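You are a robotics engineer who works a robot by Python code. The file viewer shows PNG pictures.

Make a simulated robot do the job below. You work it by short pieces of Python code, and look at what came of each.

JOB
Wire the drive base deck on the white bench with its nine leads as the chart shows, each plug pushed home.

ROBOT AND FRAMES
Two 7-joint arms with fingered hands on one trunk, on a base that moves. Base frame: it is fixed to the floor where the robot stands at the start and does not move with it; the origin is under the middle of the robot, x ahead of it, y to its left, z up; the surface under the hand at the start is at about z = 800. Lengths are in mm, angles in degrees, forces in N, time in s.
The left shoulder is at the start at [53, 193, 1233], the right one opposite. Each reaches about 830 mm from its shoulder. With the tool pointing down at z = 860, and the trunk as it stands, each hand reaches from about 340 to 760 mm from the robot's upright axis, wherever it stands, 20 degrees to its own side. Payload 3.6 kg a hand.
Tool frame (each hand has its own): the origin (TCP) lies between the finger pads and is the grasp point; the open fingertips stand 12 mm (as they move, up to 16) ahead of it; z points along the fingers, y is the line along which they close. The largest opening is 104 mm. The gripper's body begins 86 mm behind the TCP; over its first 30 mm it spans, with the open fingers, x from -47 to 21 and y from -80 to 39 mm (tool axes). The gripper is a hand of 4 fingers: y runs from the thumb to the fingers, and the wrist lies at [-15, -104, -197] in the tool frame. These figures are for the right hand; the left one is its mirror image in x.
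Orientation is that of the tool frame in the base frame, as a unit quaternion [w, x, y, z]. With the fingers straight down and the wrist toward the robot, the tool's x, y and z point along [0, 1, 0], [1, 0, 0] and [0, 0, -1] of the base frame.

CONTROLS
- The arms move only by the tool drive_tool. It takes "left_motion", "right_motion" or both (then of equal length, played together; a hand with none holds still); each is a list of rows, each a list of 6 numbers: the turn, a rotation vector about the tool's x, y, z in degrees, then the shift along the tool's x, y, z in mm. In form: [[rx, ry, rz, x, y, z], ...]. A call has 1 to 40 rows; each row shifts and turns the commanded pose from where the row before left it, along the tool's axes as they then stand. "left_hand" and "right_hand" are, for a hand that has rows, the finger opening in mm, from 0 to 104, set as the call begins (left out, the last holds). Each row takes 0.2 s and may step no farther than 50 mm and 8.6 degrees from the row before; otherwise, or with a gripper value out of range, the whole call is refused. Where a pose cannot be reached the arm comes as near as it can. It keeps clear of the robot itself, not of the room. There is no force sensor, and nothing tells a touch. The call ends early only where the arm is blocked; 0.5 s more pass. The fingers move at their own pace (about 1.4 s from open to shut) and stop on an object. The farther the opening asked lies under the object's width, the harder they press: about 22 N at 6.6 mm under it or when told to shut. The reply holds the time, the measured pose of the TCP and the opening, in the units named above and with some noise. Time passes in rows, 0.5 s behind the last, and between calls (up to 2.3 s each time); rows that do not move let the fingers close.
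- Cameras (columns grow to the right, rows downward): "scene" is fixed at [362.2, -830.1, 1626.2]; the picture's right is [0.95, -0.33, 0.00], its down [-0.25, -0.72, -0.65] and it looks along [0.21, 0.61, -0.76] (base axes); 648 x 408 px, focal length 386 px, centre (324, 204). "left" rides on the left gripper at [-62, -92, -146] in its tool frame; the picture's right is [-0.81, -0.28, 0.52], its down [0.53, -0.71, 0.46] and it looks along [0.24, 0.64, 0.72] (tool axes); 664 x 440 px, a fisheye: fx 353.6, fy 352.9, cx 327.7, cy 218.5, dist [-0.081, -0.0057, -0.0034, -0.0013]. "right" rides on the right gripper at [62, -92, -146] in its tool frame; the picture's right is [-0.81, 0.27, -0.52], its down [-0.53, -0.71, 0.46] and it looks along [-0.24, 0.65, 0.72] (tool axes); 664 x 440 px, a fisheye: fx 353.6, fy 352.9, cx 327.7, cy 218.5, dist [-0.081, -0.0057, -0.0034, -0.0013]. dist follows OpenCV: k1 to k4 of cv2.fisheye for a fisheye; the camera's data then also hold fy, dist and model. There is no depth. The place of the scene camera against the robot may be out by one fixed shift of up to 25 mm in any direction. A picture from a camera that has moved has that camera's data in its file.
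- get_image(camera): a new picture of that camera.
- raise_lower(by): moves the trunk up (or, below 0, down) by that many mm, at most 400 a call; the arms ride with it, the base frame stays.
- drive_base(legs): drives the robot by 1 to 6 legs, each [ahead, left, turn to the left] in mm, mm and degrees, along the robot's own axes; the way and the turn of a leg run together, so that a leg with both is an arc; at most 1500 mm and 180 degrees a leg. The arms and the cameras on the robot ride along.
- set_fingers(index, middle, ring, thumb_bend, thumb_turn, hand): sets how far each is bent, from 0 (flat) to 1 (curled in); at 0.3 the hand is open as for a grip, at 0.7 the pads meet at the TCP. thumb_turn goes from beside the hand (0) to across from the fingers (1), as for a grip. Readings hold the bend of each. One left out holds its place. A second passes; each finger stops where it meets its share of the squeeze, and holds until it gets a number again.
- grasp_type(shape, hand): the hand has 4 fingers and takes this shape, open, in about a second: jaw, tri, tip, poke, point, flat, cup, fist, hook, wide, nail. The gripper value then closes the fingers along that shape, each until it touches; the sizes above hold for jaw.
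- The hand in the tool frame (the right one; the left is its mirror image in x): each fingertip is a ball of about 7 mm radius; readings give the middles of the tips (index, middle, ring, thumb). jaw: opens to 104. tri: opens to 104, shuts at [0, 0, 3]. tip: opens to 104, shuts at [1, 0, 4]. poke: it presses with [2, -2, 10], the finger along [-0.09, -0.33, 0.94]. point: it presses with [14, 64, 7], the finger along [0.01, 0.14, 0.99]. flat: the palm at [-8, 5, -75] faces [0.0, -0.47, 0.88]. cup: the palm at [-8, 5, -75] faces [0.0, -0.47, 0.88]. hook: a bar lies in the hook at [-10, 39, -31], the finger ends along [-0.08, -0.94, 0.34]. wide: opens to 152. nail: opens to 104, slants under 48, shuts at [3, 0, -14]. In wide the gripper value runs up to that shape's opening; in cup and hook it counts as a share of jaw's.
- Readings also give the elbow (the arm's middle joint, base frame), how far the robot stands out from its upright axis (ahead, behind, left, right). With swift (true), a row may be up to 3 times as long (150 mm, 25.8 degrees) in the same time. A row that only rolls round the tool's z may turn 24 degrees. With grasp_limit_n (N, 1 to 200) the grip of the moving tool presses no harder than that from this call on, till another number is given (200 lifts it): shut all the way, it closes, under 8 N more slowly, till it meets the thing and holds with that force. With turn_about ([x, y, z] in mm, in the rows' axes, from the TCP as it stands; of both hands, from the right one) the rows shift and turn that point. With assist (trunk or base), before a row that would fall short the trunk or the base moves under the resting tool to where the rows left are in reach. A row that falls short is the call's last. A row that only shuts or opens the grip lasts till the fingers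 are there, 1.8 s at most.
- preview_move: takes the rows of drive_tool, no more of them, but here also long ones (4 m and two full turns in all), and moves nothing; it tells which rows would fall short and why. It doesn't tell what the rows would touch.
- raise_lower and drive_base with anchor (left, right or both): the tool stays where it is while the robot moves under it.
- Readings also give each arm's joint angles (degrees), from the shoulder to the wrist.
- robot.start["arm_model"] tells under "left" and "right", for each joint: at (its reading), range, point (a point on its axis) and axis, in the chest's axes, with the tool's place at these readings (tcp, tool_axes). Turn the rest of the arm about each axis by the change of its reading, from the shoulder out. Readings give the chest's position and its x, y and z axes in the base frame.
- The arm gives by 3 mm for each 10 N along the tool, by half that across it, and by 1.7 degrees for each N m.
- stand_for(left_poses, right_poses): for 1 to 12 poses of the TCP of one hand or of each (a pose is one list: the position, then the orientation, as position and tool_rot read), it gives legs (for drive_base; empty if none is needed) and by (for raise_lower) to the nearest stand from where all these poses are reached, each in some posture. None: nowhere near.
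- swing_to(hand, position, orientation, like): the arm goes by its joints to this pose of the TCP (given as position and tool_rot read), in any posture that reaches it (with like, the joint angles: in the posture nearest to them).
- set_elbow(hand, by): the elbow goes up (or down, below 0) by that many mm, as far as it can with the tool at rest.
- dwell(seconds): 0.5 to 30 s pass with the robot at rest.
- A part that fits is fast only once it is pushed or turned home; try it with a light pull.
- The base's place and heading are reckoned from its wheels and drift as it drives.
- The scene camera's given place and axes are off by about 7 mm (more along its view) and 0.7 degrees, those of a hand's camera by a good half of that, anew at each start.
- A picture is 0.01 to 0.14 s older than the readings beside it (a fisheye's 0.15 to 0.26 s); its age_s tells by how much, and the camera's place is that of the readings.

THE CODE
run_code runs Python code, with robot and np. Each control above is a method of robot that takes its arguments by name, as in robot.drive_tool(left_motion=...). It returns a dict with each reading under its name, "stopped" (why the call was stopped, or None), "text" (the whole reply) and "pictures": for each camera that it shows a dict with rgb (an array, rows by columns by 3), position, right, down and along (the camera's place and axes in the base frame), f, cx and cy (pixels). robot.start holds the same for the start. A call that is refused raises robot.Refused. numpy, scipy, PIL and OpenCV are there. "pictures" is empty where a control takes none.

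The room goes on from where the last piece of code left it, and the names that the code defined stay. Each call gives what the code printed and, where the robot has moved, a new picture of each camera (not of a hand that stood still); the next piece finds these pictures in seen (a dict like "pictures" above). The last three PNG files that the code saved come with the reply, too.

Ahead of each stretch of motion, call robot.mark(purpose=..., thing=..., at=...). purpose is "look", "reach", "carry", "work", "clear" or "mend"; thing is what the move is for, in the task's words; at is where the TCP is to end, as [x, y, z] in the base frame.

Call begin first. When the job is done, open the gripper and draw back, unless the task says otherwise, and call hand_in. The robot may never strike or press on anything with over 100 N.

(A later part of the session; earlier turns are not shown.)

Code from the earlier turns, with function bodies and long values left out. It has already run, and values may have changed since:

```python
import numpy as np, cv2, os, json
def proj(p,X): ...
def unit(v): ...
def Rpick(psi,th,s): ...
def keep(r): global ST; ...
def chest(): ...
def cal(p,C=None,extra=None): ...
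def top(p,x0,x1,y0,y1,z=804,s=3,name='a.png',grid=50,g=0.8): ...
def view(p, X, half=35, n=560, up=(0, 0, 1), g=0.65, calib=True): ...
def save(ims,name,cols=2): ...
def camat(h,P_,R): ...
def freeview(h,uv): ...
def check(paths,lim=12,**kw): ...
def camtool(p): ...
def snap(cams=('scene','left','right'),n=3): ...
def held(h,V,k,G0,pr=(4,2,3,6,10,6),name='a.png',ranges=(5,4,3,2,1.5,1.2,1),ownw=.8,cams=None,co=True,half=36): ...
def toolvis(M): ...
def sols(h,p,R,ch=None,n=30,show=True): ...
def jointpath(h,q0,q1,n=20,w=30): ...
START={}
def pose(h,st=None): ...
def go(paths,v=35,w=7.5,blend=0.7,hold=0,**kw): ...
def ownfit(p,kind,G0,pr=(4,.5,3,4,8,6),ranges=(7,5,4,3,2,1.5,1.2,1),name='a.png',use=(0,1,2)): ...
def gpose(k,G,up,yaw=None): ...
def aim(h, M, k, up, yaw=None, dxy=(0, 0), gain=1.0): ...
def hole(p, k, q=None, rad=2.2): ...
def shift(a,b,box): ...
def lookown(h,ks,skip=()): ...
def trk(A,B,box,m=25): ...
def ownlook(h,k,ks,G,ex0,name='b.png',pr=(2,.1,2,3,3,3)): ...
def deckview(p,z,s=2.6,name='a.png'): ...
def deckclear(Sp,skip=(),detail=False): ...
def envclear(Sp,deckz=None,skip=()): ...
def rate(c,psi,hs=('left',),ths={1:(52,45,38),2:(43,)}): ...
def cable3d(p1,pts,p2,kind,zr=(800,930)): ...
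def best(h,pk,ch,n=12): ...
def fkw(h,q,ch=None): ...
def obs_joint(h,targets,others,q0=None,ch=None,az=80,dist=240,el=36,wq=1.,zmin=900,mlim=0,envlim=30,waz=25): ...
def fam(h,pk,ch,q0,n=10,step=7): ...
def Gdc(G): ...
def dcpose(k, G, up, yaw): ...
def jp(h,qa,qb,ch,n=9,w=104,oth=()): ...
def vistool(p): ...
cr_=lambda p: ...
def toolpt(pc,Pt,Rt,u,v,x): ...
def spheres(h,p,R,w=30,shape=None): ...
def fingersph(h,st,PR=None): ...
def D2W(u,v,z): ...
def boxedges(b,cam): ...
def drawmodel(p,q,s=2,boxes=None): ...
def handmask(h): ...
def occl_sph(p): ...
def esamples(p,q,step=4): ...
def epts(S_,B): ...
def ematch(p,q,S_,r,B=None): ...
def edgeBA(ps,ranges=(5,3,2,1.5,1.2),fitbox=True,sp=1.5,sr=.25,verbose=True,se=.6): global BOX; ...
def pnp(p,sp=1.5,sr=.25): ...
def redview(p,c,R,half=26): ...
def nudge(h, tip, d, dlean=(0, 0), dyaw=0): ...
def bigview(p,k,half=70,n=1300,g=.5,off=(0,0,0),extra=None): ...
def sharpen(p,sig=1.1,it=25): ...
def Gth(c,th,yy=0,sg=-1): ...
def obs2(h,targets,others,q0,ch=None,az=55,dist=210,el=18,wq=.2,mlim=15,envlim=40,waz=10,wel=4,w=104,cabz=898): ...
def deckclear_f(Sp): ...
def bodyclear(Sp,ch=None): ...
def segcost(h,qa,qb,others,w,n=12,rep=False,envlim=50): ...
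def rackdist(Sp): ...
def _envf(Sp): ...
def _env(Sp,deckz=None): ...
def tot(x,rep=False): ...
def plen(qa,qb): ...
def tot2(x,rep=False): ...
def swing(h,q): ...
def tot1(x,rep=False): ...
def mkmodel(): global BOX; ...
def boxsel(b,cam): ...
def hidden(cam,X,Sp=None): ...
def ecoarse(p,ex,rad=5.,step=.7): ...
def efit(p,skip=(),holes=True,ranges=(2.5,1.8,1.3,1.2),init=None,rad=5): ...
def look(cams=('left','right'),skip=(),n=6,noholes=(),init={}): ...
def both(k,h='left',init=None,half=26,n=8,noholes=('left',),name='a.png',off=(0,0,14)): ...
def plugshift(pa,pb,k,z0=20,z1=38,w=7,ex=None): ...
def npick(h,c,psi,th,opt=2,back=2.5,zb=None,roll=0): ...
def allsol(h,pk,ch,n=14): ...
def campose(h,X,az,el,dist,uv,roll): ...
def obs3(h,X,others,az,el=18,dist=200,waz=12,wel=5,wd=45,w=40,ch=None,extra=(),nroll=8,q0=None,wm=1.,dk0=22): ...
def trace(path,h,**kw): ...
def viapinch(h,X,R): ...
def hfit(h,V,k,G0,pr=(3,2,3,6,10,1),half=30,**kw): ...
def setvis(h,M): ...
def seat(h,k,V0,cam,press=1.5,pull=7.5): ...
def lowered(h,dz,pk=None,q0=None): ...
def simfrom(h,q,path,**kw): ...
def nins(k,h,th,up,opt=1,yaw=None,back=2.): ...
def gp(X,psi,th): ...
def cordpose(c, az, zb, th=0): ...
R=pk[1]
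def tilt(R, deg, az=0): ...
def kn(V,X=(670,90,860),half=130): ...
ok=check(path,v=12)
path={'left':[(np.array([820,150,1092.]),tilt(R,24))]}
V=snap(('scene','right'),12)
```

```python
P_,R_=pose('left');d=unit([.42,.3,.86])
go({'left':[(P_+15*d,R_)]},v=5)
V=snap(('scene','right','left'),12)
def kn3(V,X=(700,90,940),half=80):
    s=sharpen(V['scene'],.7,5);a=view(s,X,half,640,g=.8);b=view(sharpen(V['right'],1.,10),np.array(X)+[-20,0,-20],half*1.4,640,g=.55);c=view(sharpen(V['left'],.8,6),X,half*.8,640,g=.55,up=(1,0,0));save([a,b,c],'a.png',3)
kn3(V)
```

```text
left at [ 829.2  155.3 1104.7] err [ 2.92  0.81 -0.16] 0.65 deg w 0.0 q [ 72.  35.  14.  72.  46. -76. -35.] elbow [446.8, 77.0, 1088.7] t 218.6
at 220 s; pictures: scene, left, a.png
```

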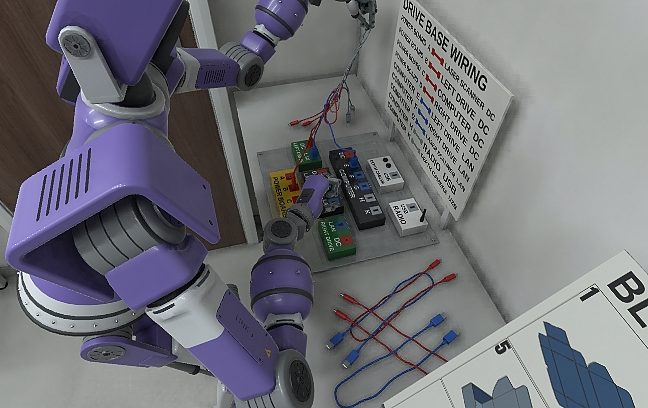

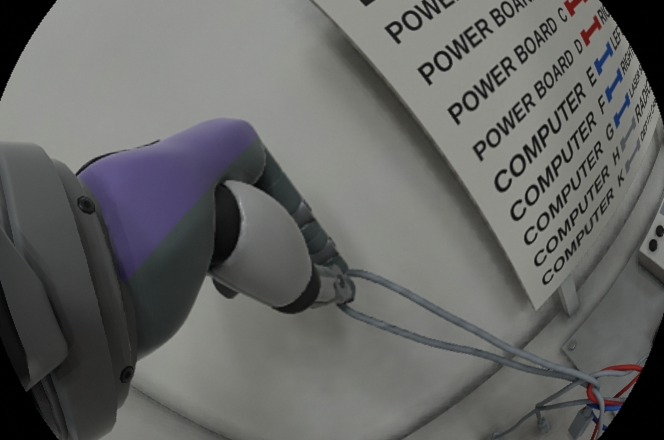

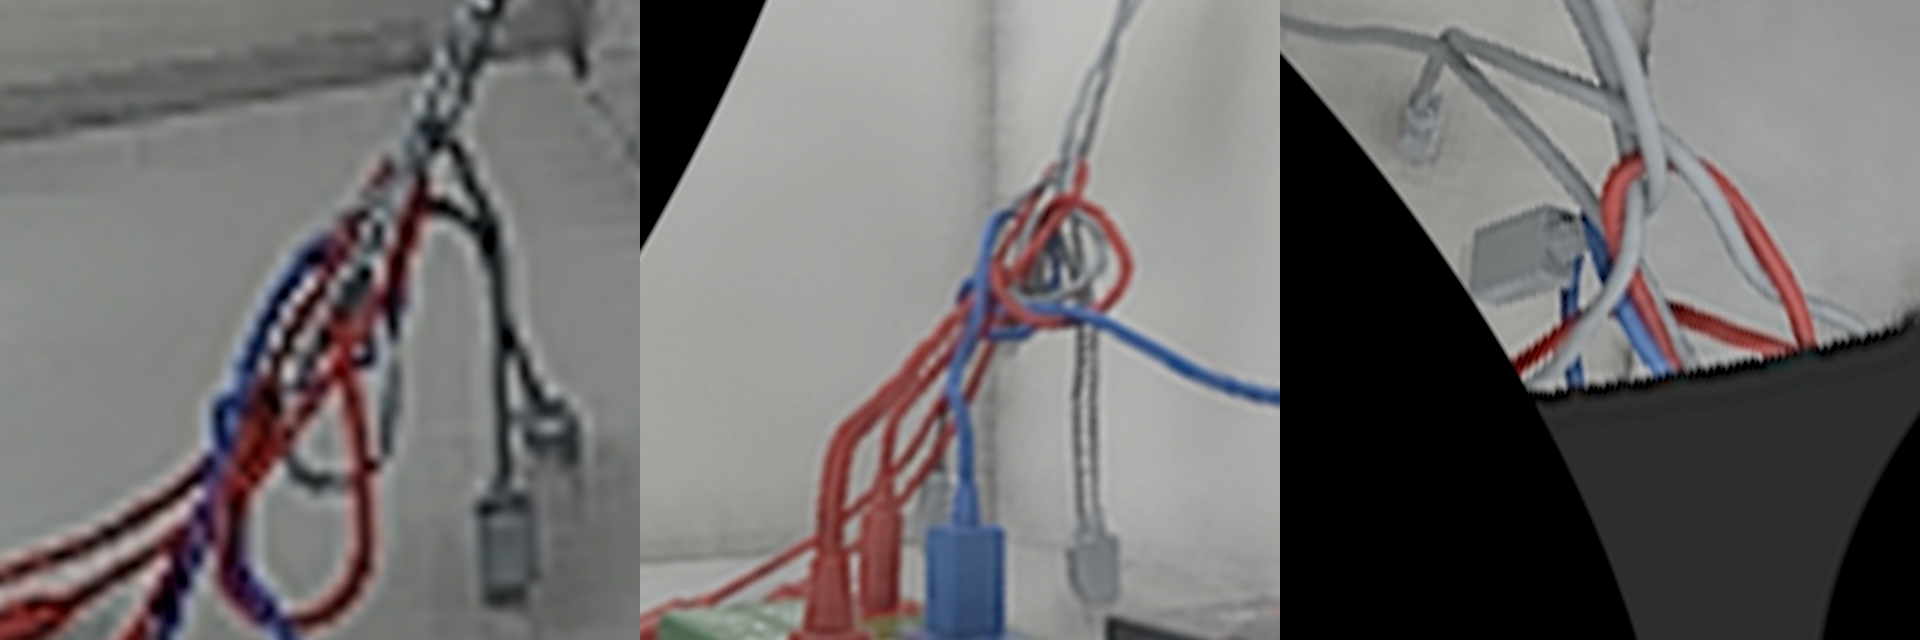

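```python
P_,R_=pose('left');d=unit([.15,.35,.9])
go({'left':[(P_+25*d,R_)]},v=6)
V=snap(('scene','right','left'),10);kn3(V,(700,90,945))
```

```text
left at [ 833.6  163.6 1126.8] err [ 3.48  0.16 -1.09] 0.47 deg w 0.0 q [ 77.  36.  12.  68.  46. -78. -36.] elbow [454.8, 83.0, 1108.1] t 221.5
at 223 s; pictures: scene, left, a.png
```

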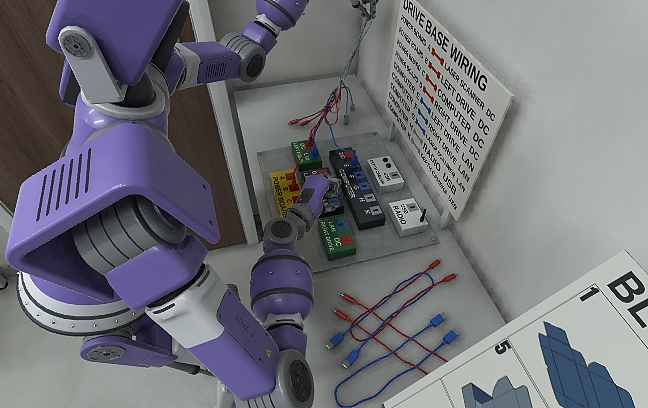

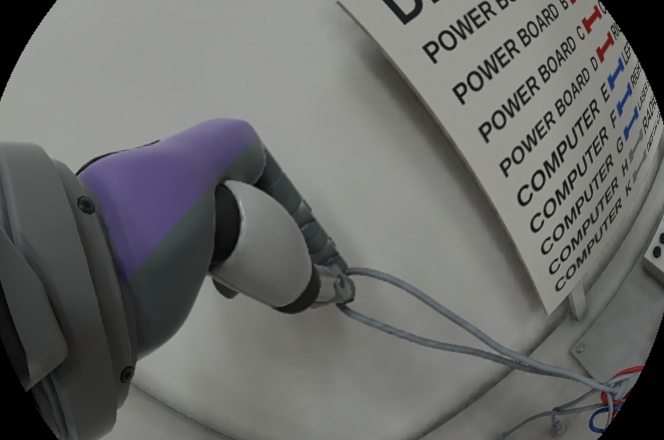

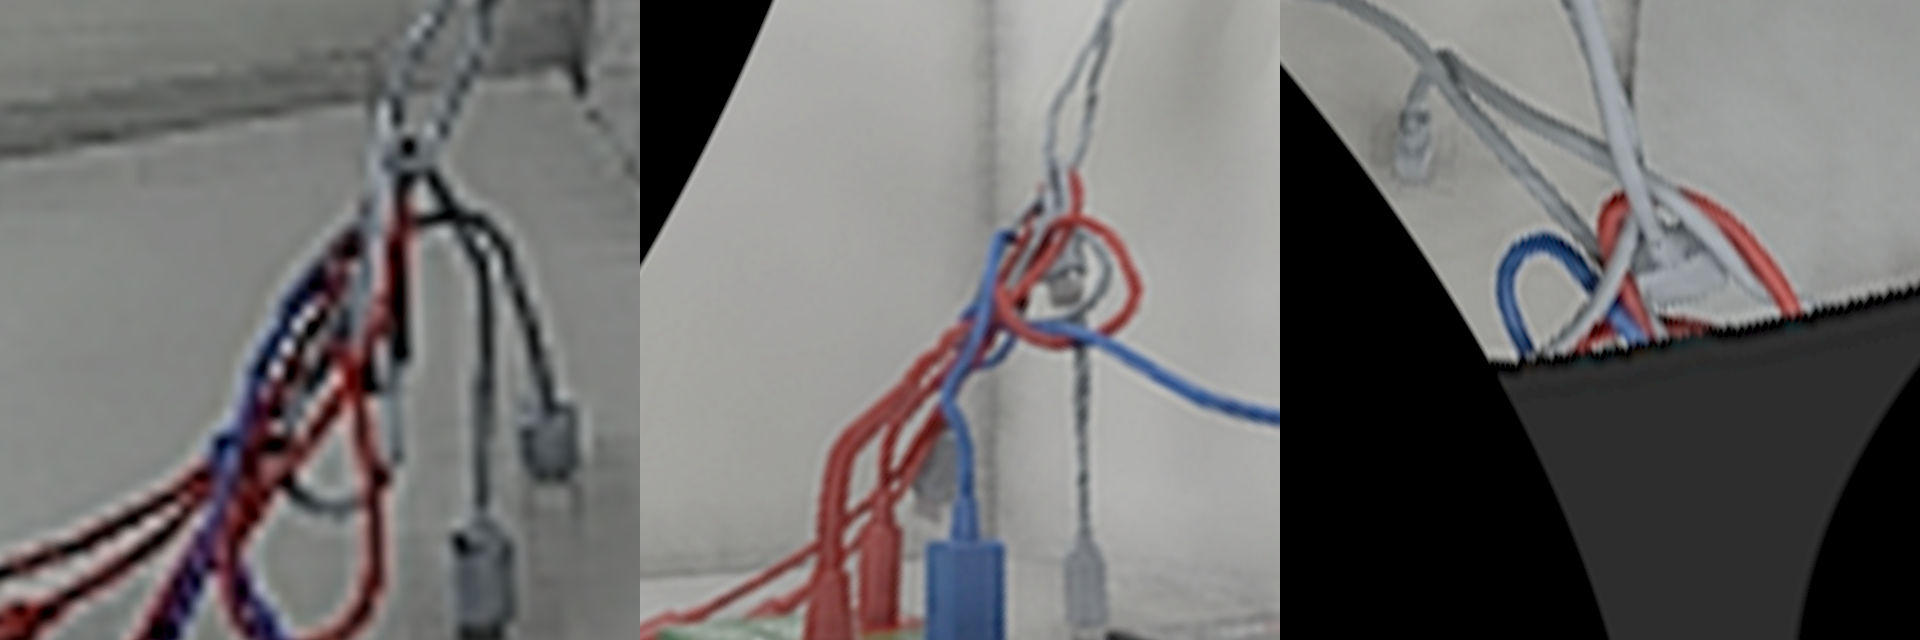

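```python
P_,R_=pose('left');d=unit([0,.25,.9])
go({'left':[(P_+45*d,tilt(R_,4))]},v=8)
V=snap(('scene','right','left'),10);kn3(V,(705,95,950),95)
```

```text
left at [ 833.9  176.  1168.9] err [ 3.78  0.52 -2.34] 0.74 deg w 0.0 q [ 81.  37.  12.  67.  47. -78. -37.] elbow [459.8, 91.2, 1128.7] t 224.8
at 228 s; pictures: scene, left, a.png
```

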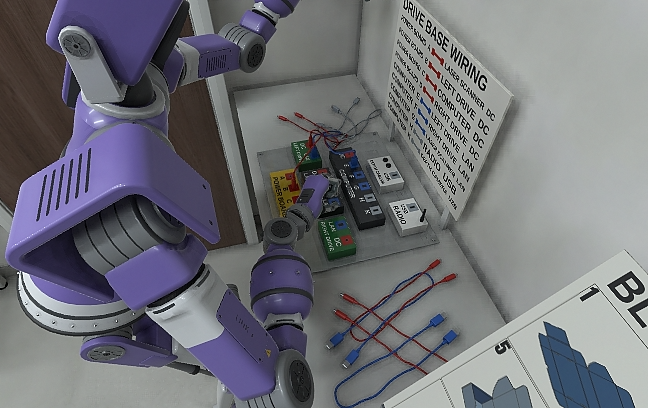

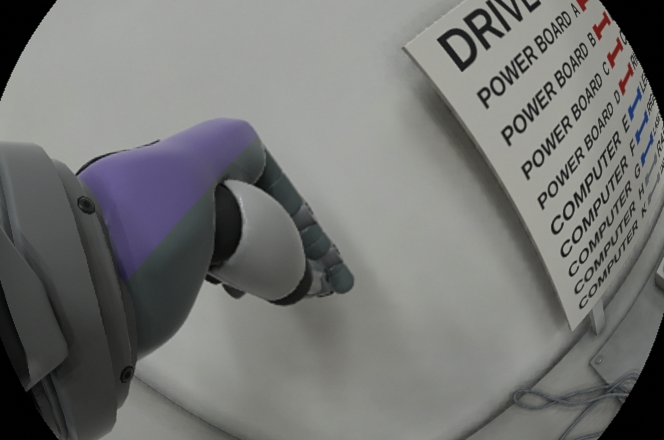

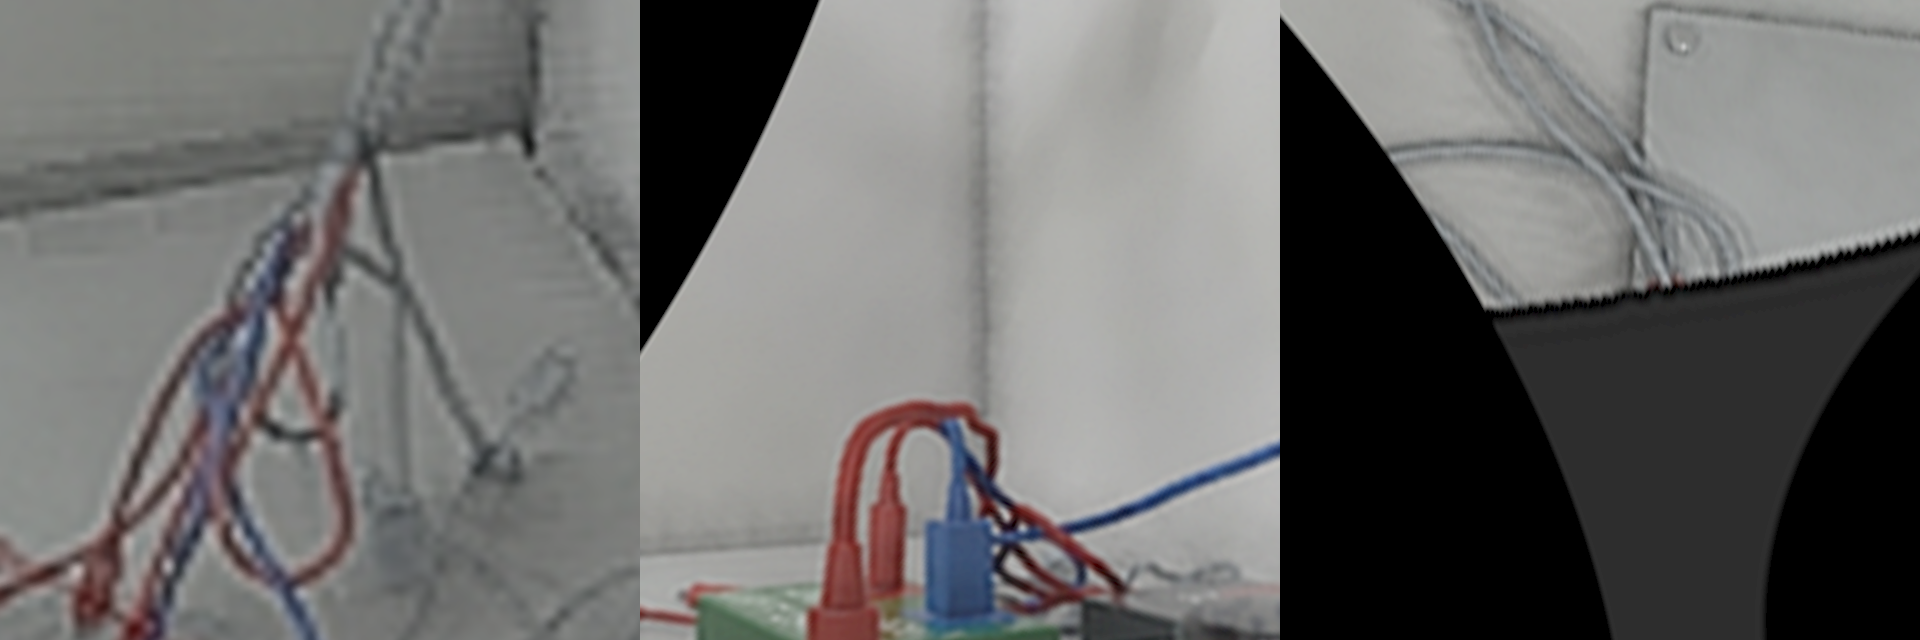

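```python
V=snap(('scene','right'),20);V69=V
s_=sharpen(V['scene'],.7,6);top(s_,470,890,-100,330,z=806,s=3,name='a.png',g=1.)
save([view(sharpen(V['right'],1.,10),[600,-30,860],110,1000,g=.55)],'b.png',1)
```

```text
at 228 s; pictures: a.png, b.png
```

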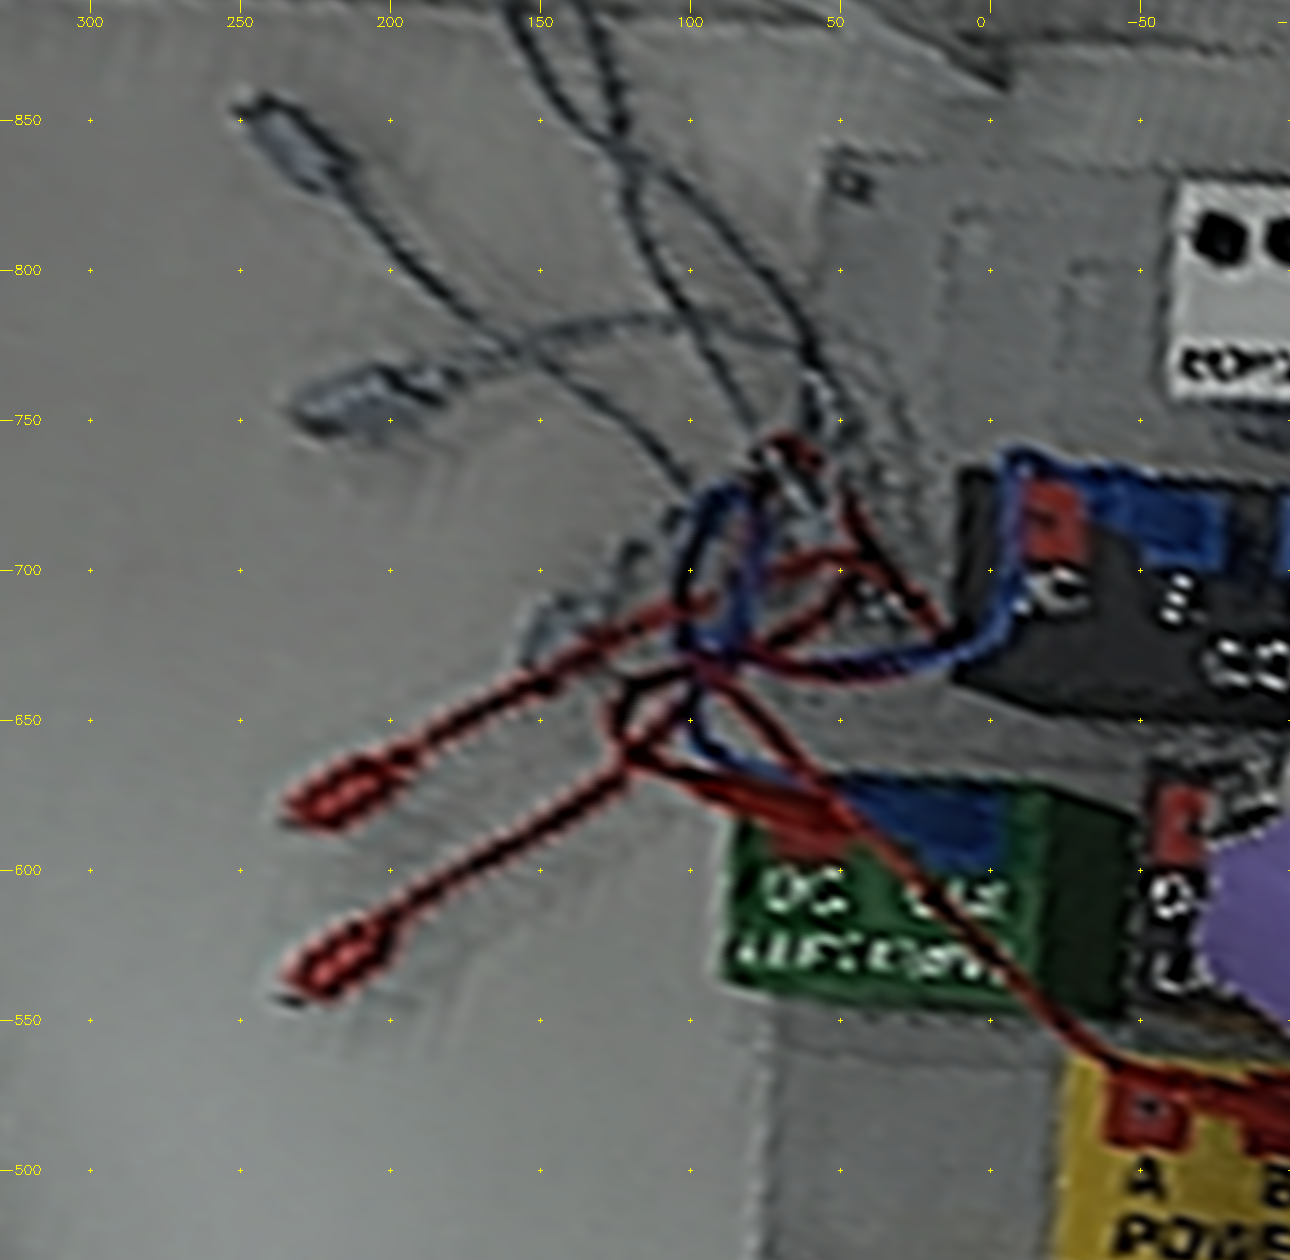

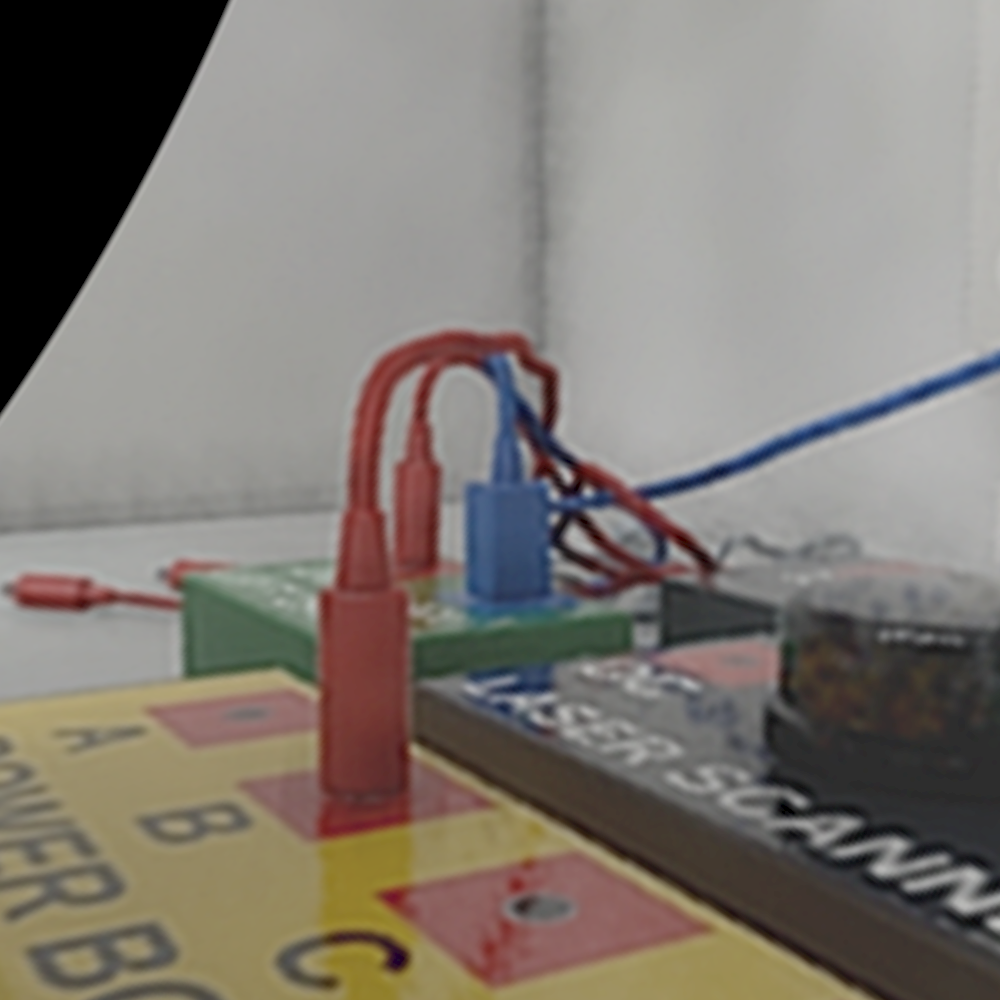

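```python
Rl=tilt(Rpick(-5+90,0,-1),8)
pl=(np.array([735,125,895.]),Rl);c_=camat('left',*pl);print(c_['position'],[ (np.round(proj(c_,X)),round(freeview('left',proj(c_,X)))) for X in ([720,70,815],[680,130,810],[700,20,815],[800,100,805],[880,140,805],[755,210,805])])
path={'left':[pl]};trace(path,'left');ok=check(path)
```

```text
[ 618.57   71.25 1026.07] [(array([468., 302.]), 89), (array([419., 400.]), 0), (array([543., 276.]), 84), (array([392., 255.]), 13), (array([326., 225.]), -53), (array([301., 367.]), -78)]
    [ 81.  37.  12.  68.  47. -78. -36.] 0.0 [ 457.   91. 1124.]
    [ 75.  37.  14.  73.  46. -78. -34.] 0.0 [ 447.   90. 1102.]
    [ 64.  35.  16.  80.  45. -78. -30.] 0.0 [ 423.   84. 1061.]
    [ 55.  33.  18.  85.  43. -78. -27.] 0.0 [ 398.   75. 1028.]
    [ 48.  30.  19.  87.  40. -76. -25.] 0.0 [ 373.   63. 1001.]
    [ 42.  28.  19.  88.  37. -73. -23.] 0.0 [353.  50. 981.]
    [ 42.  27.  19.  87.  37. -73. -23.] 0.0 [352.  49. 980.]
left max err 0.0 q end [ 42.  27.  19.  87.  37. -73. -23.] elbow [352.  49. 980.] wrist [ 606.  149. 1076.]
  clear {'left': 143, 'door': 121, 'back': 61, 'chart': 98, 'poster': 657, 'bench': 81, 'deck': 102} q6 max 79 worst elbow y 194
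rows 11 between arms 214
at 228 s; pictures: scene
```

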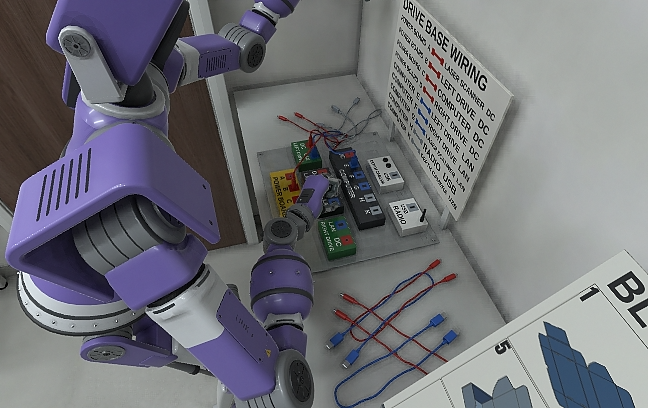

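```python
Rl=Rpick(0+90,0,-1)
pl=(np.array([745,185,885.]),Rl);c_=camat('left',*pl);print(c_['position'],[ (np.round(proj(c_,X)),round(freeview('left',proj(c_,X)))) for X in ([720,70,815],[680,130,810],[700,20,815],[800,100,805],[880,140,805],[755,210,805])])
path={'left':[pl]};ok=check(path)
robot.mark(purpose='mend',thing='grey USB lead that slipped from the fingers',at=pl[0].tolist())
if ok: go(path,left_hand=24)
V=snap(('left',),14);V70=V;p=sharpen(V['left'],.8,8)
save([view(p,[735,80,812],95,1400,g=.55,up=(1,0,0))],'a.png',1)
```

```text
[ 653.  123. 1031.] [(array([542., 254.]), 90), (array([493., 359.]), 41), (array([607., 234.]), 27), (array([453., 200.]), 74), (array([372., 164.]), -7), (array([352., 323.]), -27)]
left max err 0.0 q end [ 52.  33.  15.  69.  35. -74. -24.] elbow [ 388.   74. 1020.] wrist [ 641.  200. 1082.]
  clear {'left': 142, 'door': 116, 'back': 61, 'chart': 105, 'poster': 664, 'bench': 71, 'deck': 129} q6 max 79 worst elbow y 188
rows 11 between arms 222
left at [748.4 183.7 885.9] err [ 3.4 -1.3  0.9] 0.40 deg w 22.4 q [ 53.  33.  14.  68.  35. -74. -24.] elbow [390.4, 75.8, 1022.2] t 230.4
at 230 s; pictures: scene, left, a.png
```

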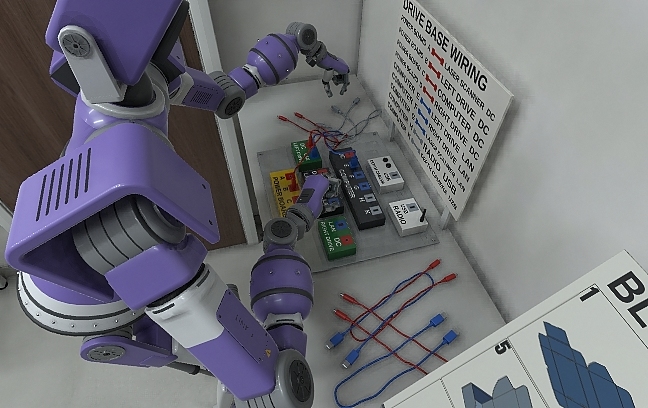

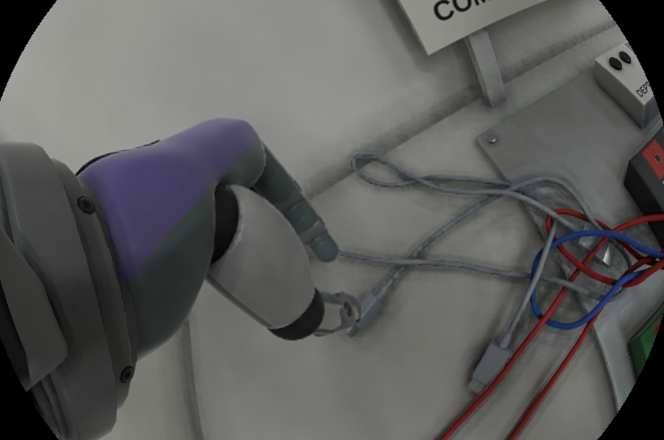

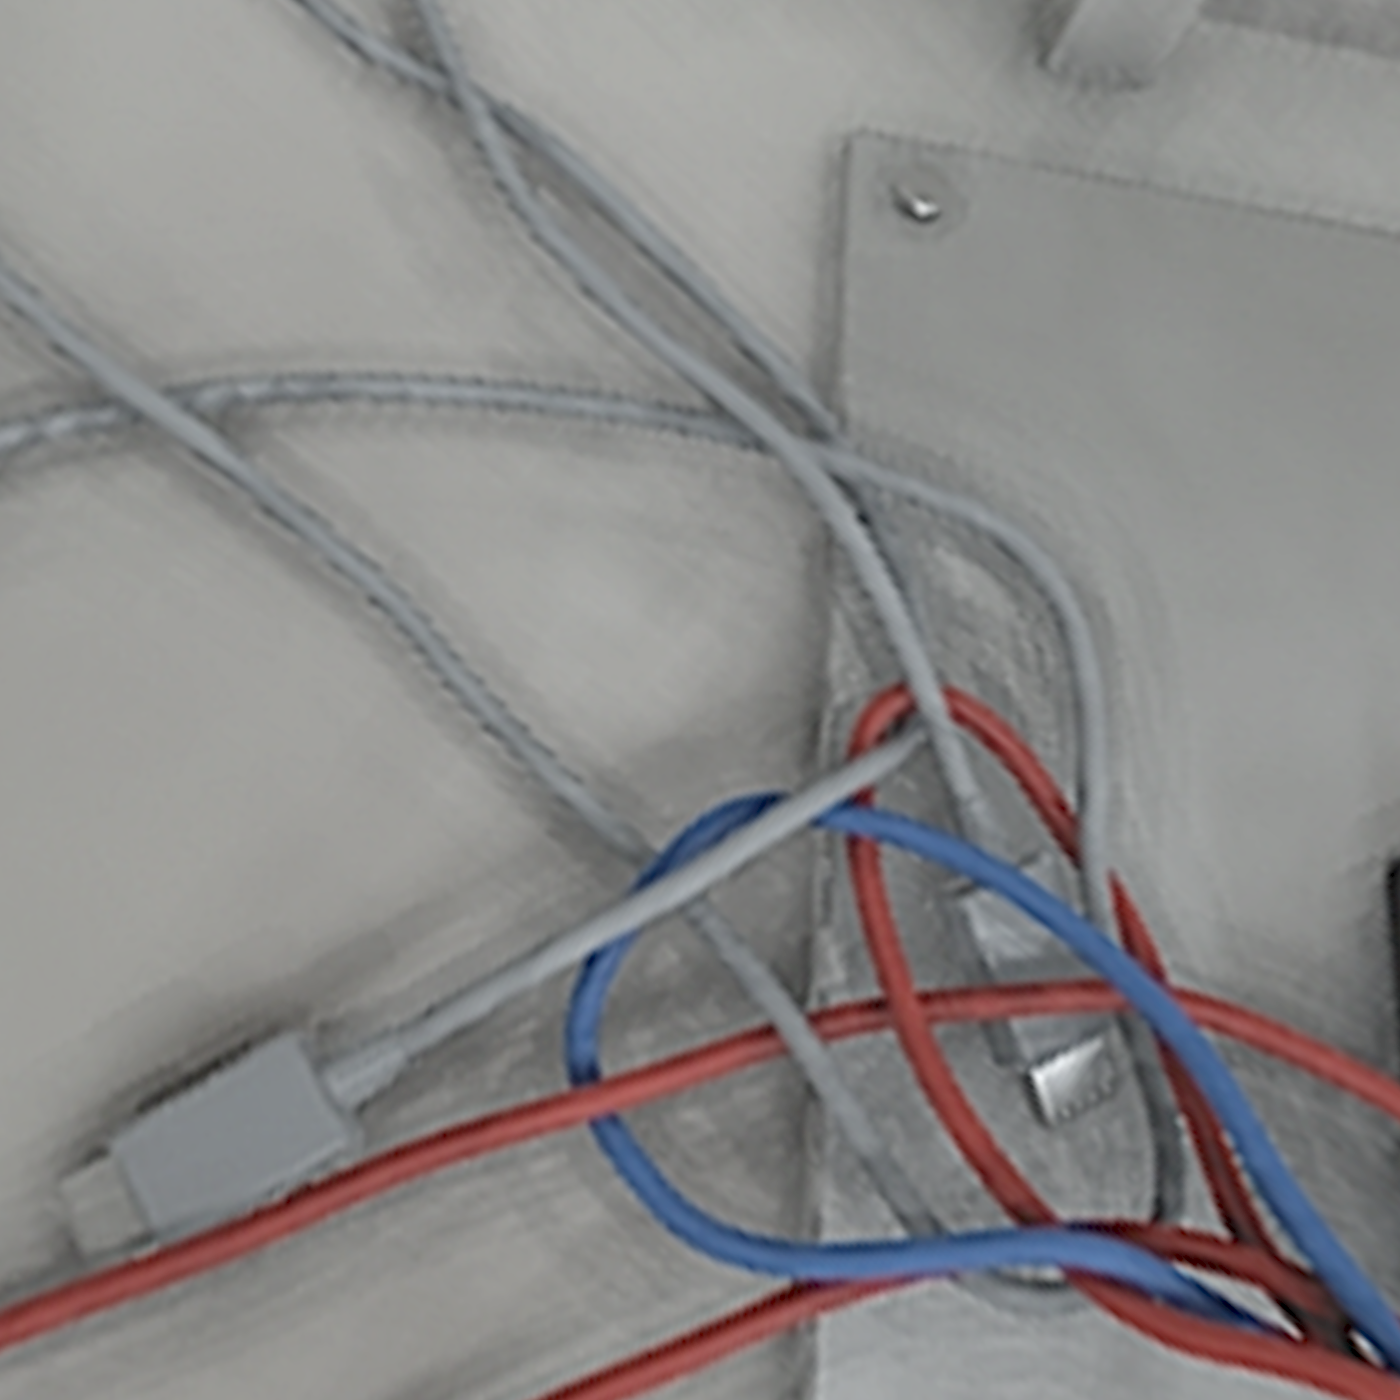

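```python
ims=[top(sharpen(V70['left'],.8,6),720,920,10,190,z=806,s=4.5,name=None,grid=20,g=.6)]
s_=sharpen(V69['scene'],.7,6);im=top(s_,720,920,10,190,z=806,s=4.5,name=None,grid=20,g=1.);ims.append(np.clip((im.astype(float)-50)*2.0,0,255).astype(np.uint8))
save(ims,'a.png',2);print(cal(V70['left'])['position'],cal(V69['scene'])['position'])
```

```text
[ 650.41  126.98 1032.8 ] [ 353.02 -823.16 1600.22]
at 230 s; pictures: a.png
```

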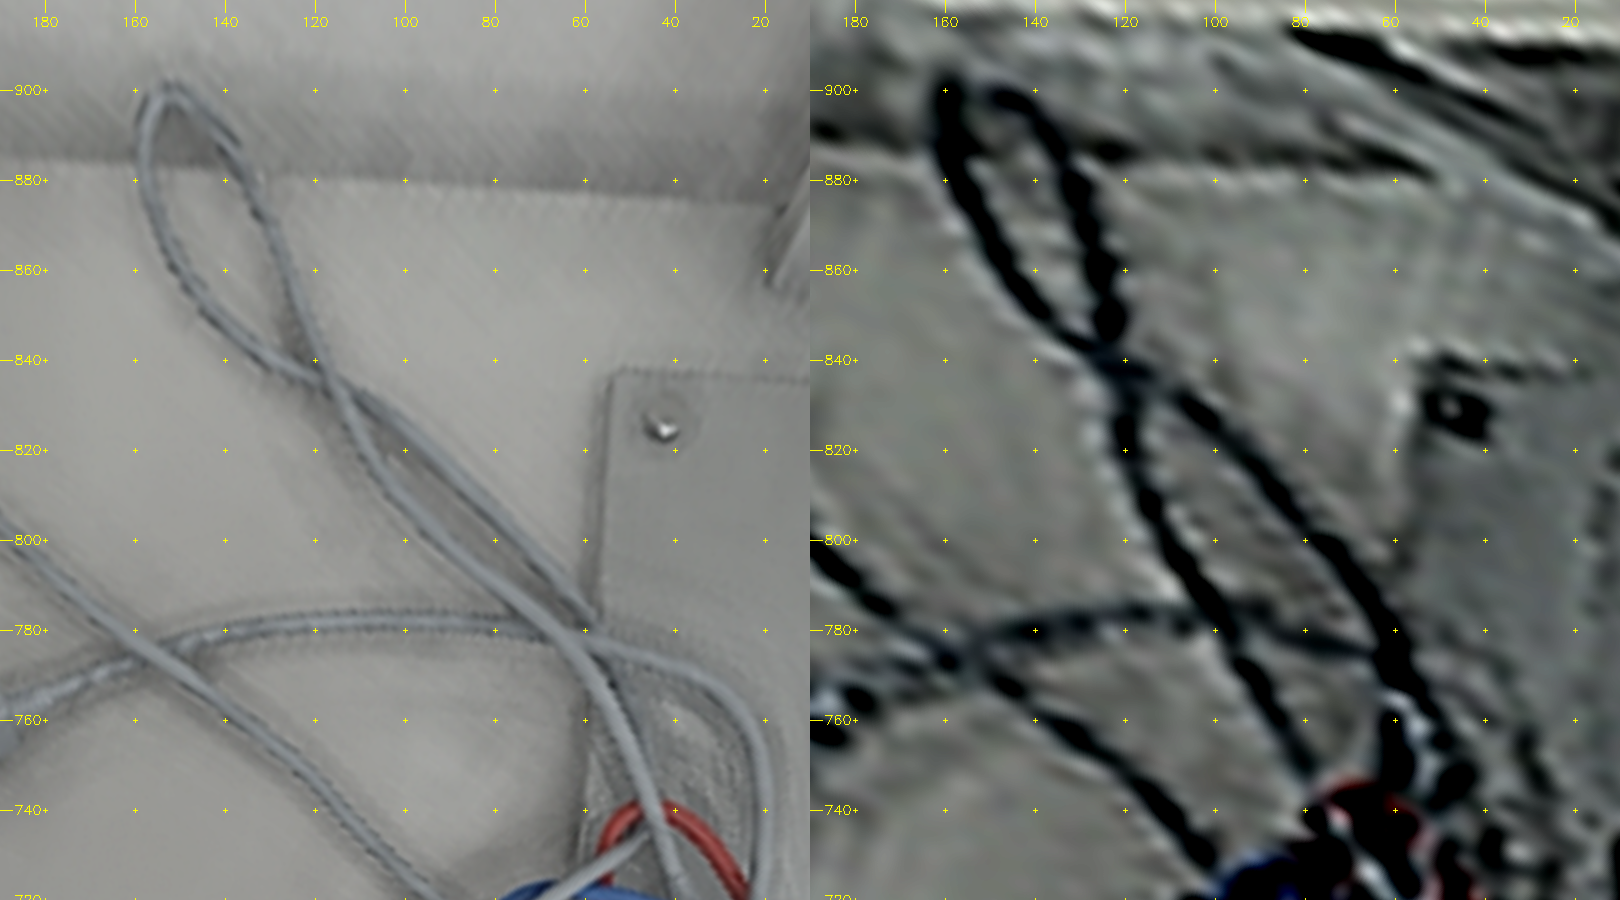

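```python
def tri2(pa,Xa,pb,Lb,z=806):
    # Xa: point in pa's top view; Lb: polyline in pb's top view
    oa=cal(pa)['position'];ob=cal(pb)['position'];Lb=np.array(Lb,float);t=np.linspace(0,len(Lb)-1,200);L=np.c_[np.interp(t,range(len(Lb)),Lb[:,0]),np.interp(t,range(len(Lb)),Lb[:,1])];best=None
    for zz in np.arange(800,900,.25):
        X=oa+(np.r_[Xa,z]-oa)*(zz-oa[2])/(z-oa[2]);Y=ob+(X-ob)*(z-ob[2])/(zz-ob[2]);d=np.linalg.norm(L-Y[:2],axis=1).min()
        if best is None or d<best[0]: best=(d,X)
    return best[1]
Lb=[(820,119),(800,109),(780,96),(760,84),(747,77)]
for X in ((800,93),(790,78),(780,65),(770,56),(760,51),(750,47)): print(X,tri2(V70['left'],X,V69['scene'],Lb))
ch=chest()
for az in (115,-65):
  for th in (0,15,-15):
    pk=cordpose([764,66],az,826,th);print(az,th,envclear(spheres('left',*pk,22)),allsol('left',pk,ch))
    path={'left':[(pk[0]+[0,0,55],pk[1]),pk]}
    if th==0: trace(path,'left')
```

```text
(800, 93) [792.42  94.72 817.5 ]
(790, 78) [779.38  81.73 823.25]
(780, 65) [767.72  70.88 827.5 ]
(770, 56) [757.74  63.28 829.25]
(760, 51) [749.13  58.54 828.5 ]
(750, 47) [740.45  54.67 827.75]
115 0 {'left': 294, 'door': 378, 'back': 12, 'chart': -23, 'poster': 646, 'bench': 15, 'deck': 74} m22 [92, 18, -90, 24, 57, -91, 126] e[522, -35, 1125] c58 | m21 [97, 17, -112, 23, -103, 87, -52] e[526, -37, 1135] c56
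    [ 52.  33.  15.  69.  35. -74. -24.] 0.0 [ 387.   75. 1020.]
    [ 50.  29.  14.  77.  22. -75.  -5.] 0.0 [ 384.   55. 1002.]
    [ 51.  22.  12.  82.   0. -80.  21.] 0.0 [396.  17. 988.]
    [ 55.  14.   9.  79. -19. -87.  42.] 0.0 [422. -21. 991.]
    [ 62.   8.   8.  69. -34. -95.  63.] 0.0 [ 454.  -54. 1010.]
    [  72.    4.   10.   52.  -43. -102.   86.] 0.0 [ 490.  -76. 1050.]
    [ 81.   4.  12.  26. -44. -95. 106.] 0.1 [ 514.  -75. 1090.]
    [ 81.   4.  12.  23. -44. -93. 108.] 0.1 [ 515.  -73. 1094.]
115 15 {'left': 288, 'door': 388, 'back': -21, 'chart': -43, 'poster': 669, 'bench': 15, 'deck': 82} none
115 -15 {'left': 300, 'door': 370, 'back': 50, 'chart': 6, 'poster': 625, 'bench': 15, 'deck': 62} m21 [63, 1, 9, 56, -45, -94, 108] e[461, -94, 1012] c49 | m21 [63, 1, 8, 56, 136, 94, -71] e[461, -92, 1012] c48
-65 0 {'left': 186, 'door': 292, 'back': 86, 'chart': 43, 'poster': 756, 'bench': 15, 'deck': 76} m16 [90, 35, -88, 18, 135, -70, -98] e[486, 53, 1126] c135 | m16 [91, 35, -96, 18, -38, 69, 81] e[487, 53, 1128] c136
    [ 52.  33.  15.  69.  35. -74. -24.] 0.0 [ 387.   75. 1020.]
    [ 53.  34.  14.  68.  39. -75. -30.] 0.0 [ 390.   75. 1023.]
    [ 56.  34.  11.  64.  47. -78. -43.] 0.0 [ 401.   75. 1032.]
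    [ 61.  34.   7.  58.  52. -82. -56.] 0.0 [ 418.   72. 1044.]
    [ 67.  32.   3.  50.  55. -87. -69.] 0.0 [ 439.   65. 1061.]
    [ 74.  30.  -2.  40.  57. -91. -83.] 0.0 [ 464.   54. 1083.]
    [ 79.  28.  -4.  21.  55. -83. -95.] 0.2 [ 482.   41. 1103.]
    [ 81.  28.  -4.  18.  55. -82. -97.] 0.2 [ 486.   40. 1108.]
-65 15 {'left': 210, 'door': 265, 'back': 101, 'chart': 59, 'poster': 751, 'bench': 15, 'deck': 64} m48 [59, 40, -20, 57, 77, -67, -84] e[403, 90, 1047] c99 | m56 [76, 53, -67, 58, -69, 48, 94] e[411, 129, 1113] c128
-65 -15 {'left': 162, 'door': 311, 'back': 67, 'chart': 26, 'poster': 761, 'bench': 15, 'deck': 81} none
at 230 s; pictures: none, as the robot has not moved
```

```python
def cordpose(c,az,th=0,zt=0.):
    R=Rpick(az+90,th,-1);return np.array(c,float)-R@[0,0,zt],R
cT=[765,68.5,828]
for az,th in ((110,-25),(105,-32),(115,-35)):
    pk=cordpose(cT,az,th);Sp=spheres('left',*pk,24);print(az,th,envclear(Sp),Sp[[0,1,6,7,13],:3].round().tolist())
    path={'left':[(pk[0]-pk[1][:,2]*45,pk[1]),pk]};trace(path,'left')
```

```text
110 -25 {'left': 298, 'door': 361, 'back': 81, 'chart': 38, 'poster': 619, 'bench': 14, 'deck': 53} [[773.0, 51.0, 825.0], [760.0, 87.0, 824.0], [736.0, 77.0, 856.0], [720.0, 71.0, 851.0], [792.0, -25.0, 993.0]]
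    [ 52.  33.  15.  69.  35. -74. -24.] 0.0 [ 387.   75. 1020.]
    [ 47.  29.  17.  79.  26. -72.  -7.] 0.0 [374.  54. 995.]
    [ 44.  19.  19.  88.   6. -72.  17.] 0.0 [367.   9. 967.]
    [ 44.   9.  19.  92. -15. -73.  38.] 0.0 [373. -45. 953.]
    [ 47.  -1.  19.  91. -35. -76.  60.] 0.0 [387. -97. 955.]
    [ 51.  -8.  20.  85. -52. -81.  83.] 0.0 [ 408. -136.  970.]
    [ 56.  -8.  22.  70. -58. -79. 102.] 0.0 [ 429. -138.  985.]
    [ 56.  -8.  22.  69. -58. -79. 103.] 0.1 [ 430. -137.  986.]
105 -32 {'left': 297, 'door': 354, 'back': 109, 'chart': 65, 'poster': 619, 'bench': 14, 'deck': 46} [[771.0, 51.0, 825.0], [762.0, 87.0, 825.0], [734.0, 79.0, 853.0], [718.0, 75.0, 845.0], [765.0, -32.0, 991.0]]
    [ 52.  33.  15.  69.  35. -74. -24.] 0.0 [ 387.   75. 1020.]
    [ 46.  28.  18.  79.  26. -72.  -7.] 0.0 [371.  53. 993.]
    [ 42.  18.  21.  90.   8. -70.  16.] 0.0 [359.   4. 961.]
    [ 42.   6.  23.  95. -14. -69.  38.] 0.0 [362. -59. 945.]
    [ 44.  -6.  24.  95. -36. -68.  60.] 0.0 [ 372. -122.  948.]
    [ 48. -15.  25.  91. -55. -71.  86.] 0.0 [ 389. -169.  964.]
    [ 51. -13.  26.  77. -60. -67.  99.] 0.1 [ 406. -159.  972.]
    [ 51. -13.  26.  77. -60. -67.  99.] 0.1 [ 406. -159.  972.]
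115 -35 {'left': 304, 'door': 361, 'back': 99, 'chart': 55, 'poster': 602, 'bench': 14, 'deck': 33} [[775.0, 52.0, 826.0], [759.0, 87.0, 825.0], [731.0, 73.0, 852.0], [717.0, 66.0, 843.0], [774.0, -34.0, 989.0]]
    [ 52.  33.  15.  69.  35. -74. -24.] 0.0 [ 387.   75. 1020.]
    [ 46.  29.  18.  79.  27. -71.  -8.] 0.0 [370.  54. 993.]
    [ 42.  19.  21.  90.   9. -69.  15.] 0.0 [358.   6. 961.]
    [ 41.   7.  23.  95. -13. -67.  35.] 0.0 [359. -56. 944.]
    [ 43.  -5.  24.  96. -35. -66.  57.] 0.0 [ 369. -120.  946.]
    [ 47. -14.  26.  91. -56. -67.  82.] 0.0 [ 385. -168.  962.]
    [ 53. -17.  28.  80. -69. -72. 107.] 0.0 [ 408. -184.  981.]
    [ 55. -14.  28.  70. -69. -69. 113.] 0.1 [ 420. -167.  984.]
at 230 s; pictures: none, as the robot has not moved
```

```python
pk=cordpose(cT,107,-24);hv=(pk[0]-pk[1][:,2]*32,pk[1])
path={'left':[hv]};ok=check(path,w=8.4)
robot.mark(purpose='reach',thing='grey USB lead (cord near its freed plug)',at=pk[0].round().tolist())
if ok: go(path,w=8.4,left_hand=26)
V=snap(('left',),12);V71=V
ims=[top(sharpen(x['left'],.8,6),700,820,10,130,z=828,s=6,name=None,grid=10,g=.6) for x in (V70,V71)]
save(ims,'a.png',2);print(cal(V71['left'])['position'],camtool(V71['left'])[0])
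```

```text
left max err 0.1 q end [ 54. -10.  21.  79. -56. -82.  94.] elbow [ 420. -145.  980.] wrist [ 693.  -63. 1031.]
  clear {'left': 160, 'door': 119, 'back': 96, 'chart': 52, 'poster': 484, 'bench': 43, 'deck': 37} q6 max 82 worst elbow y 181
rows 15 between arms 33
left at [756.   65.6 857.5] err [3.45 0.91 0.27] 0.29 deg w 25.6 q [ 52.   9.  -3.  78. -33. -96. 108.] elbow [413.2, -57.8, 975.6] t 233.7
[ 776.76  -28.9  1016.79] [755.01  65.23 858.15]
at 234 s; pictures: scene, left, a.png
```

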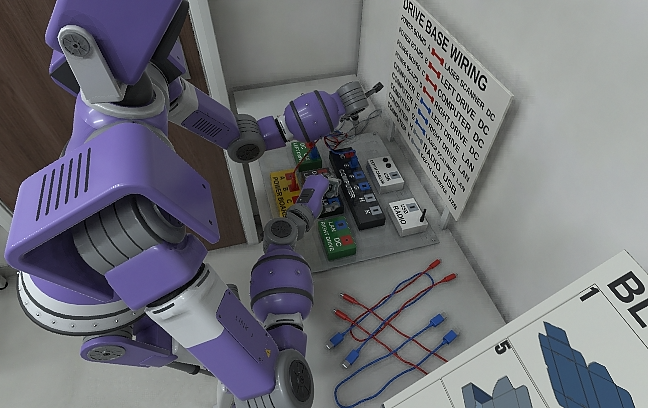

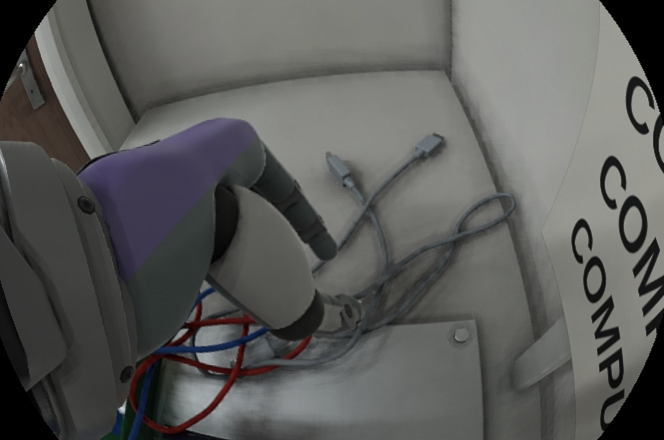

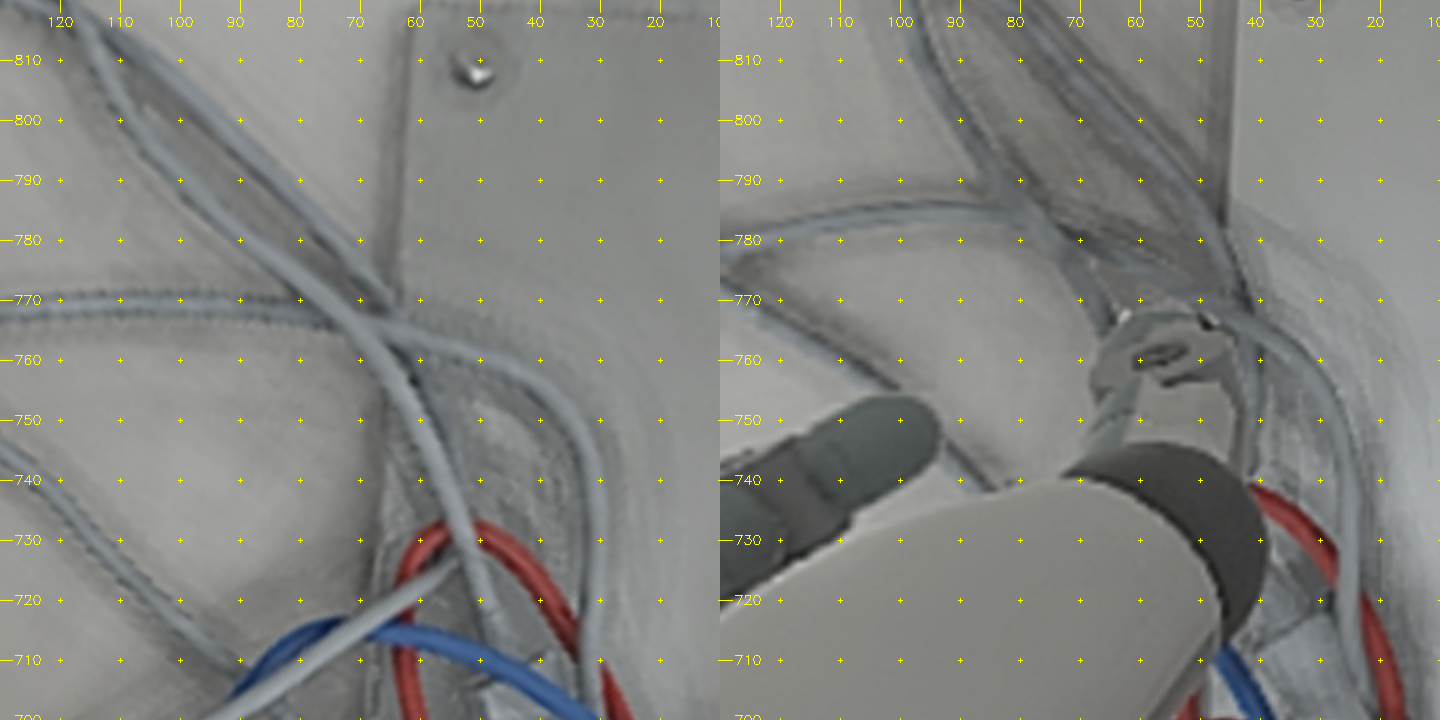

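```python
START['left']=camtool(V71['left'])
pk=cordpose([764,66.5,827],107,-24,-.5)
go({'left':[pk]},v=12)
keep(robot.drive_tool(left_motion=[[0]*6]*3,left_hand=0));print(ST['left_gripper_width'])
robot.mark(purpose='carry',thing='grey USB lead: lay its freed plug on the open bench',at=[690,215,825])
p1=cordpose([795,88,850],107,-24,-.5);p2=cordpose([800,120,905],92,-22,-.5)
go({'left':[p1,p2]},v=16)
V=snap(('left','scene'),5);V72=V
save([view(sharpen(V['scene'],.7,5),[750,90,860],130,800,g=.8),view(V['left'],[750,90,860],100,800,g=.55)],'a.png',2)
```

```text
left at [765.3  66.5 826.7] err [ 1.11 -0.06  0.16] 0.32 deg w 25.6 q [ 53.  10.  -7.  70. -30. -92. 114.] elbow [416.3, -49.5, 979.0] t 235.1
0.0
left at [801.  119.6 904.3] err [ 0.81 -0.41 -0.24] 0.55 deg w 0.0 q [ 59.  19.  -4.  73. -19. -88.  92.] elbow [436.2, -3.4, 1009.5] t 239.4
at 241 s; pictures: scene, left, a.png
```

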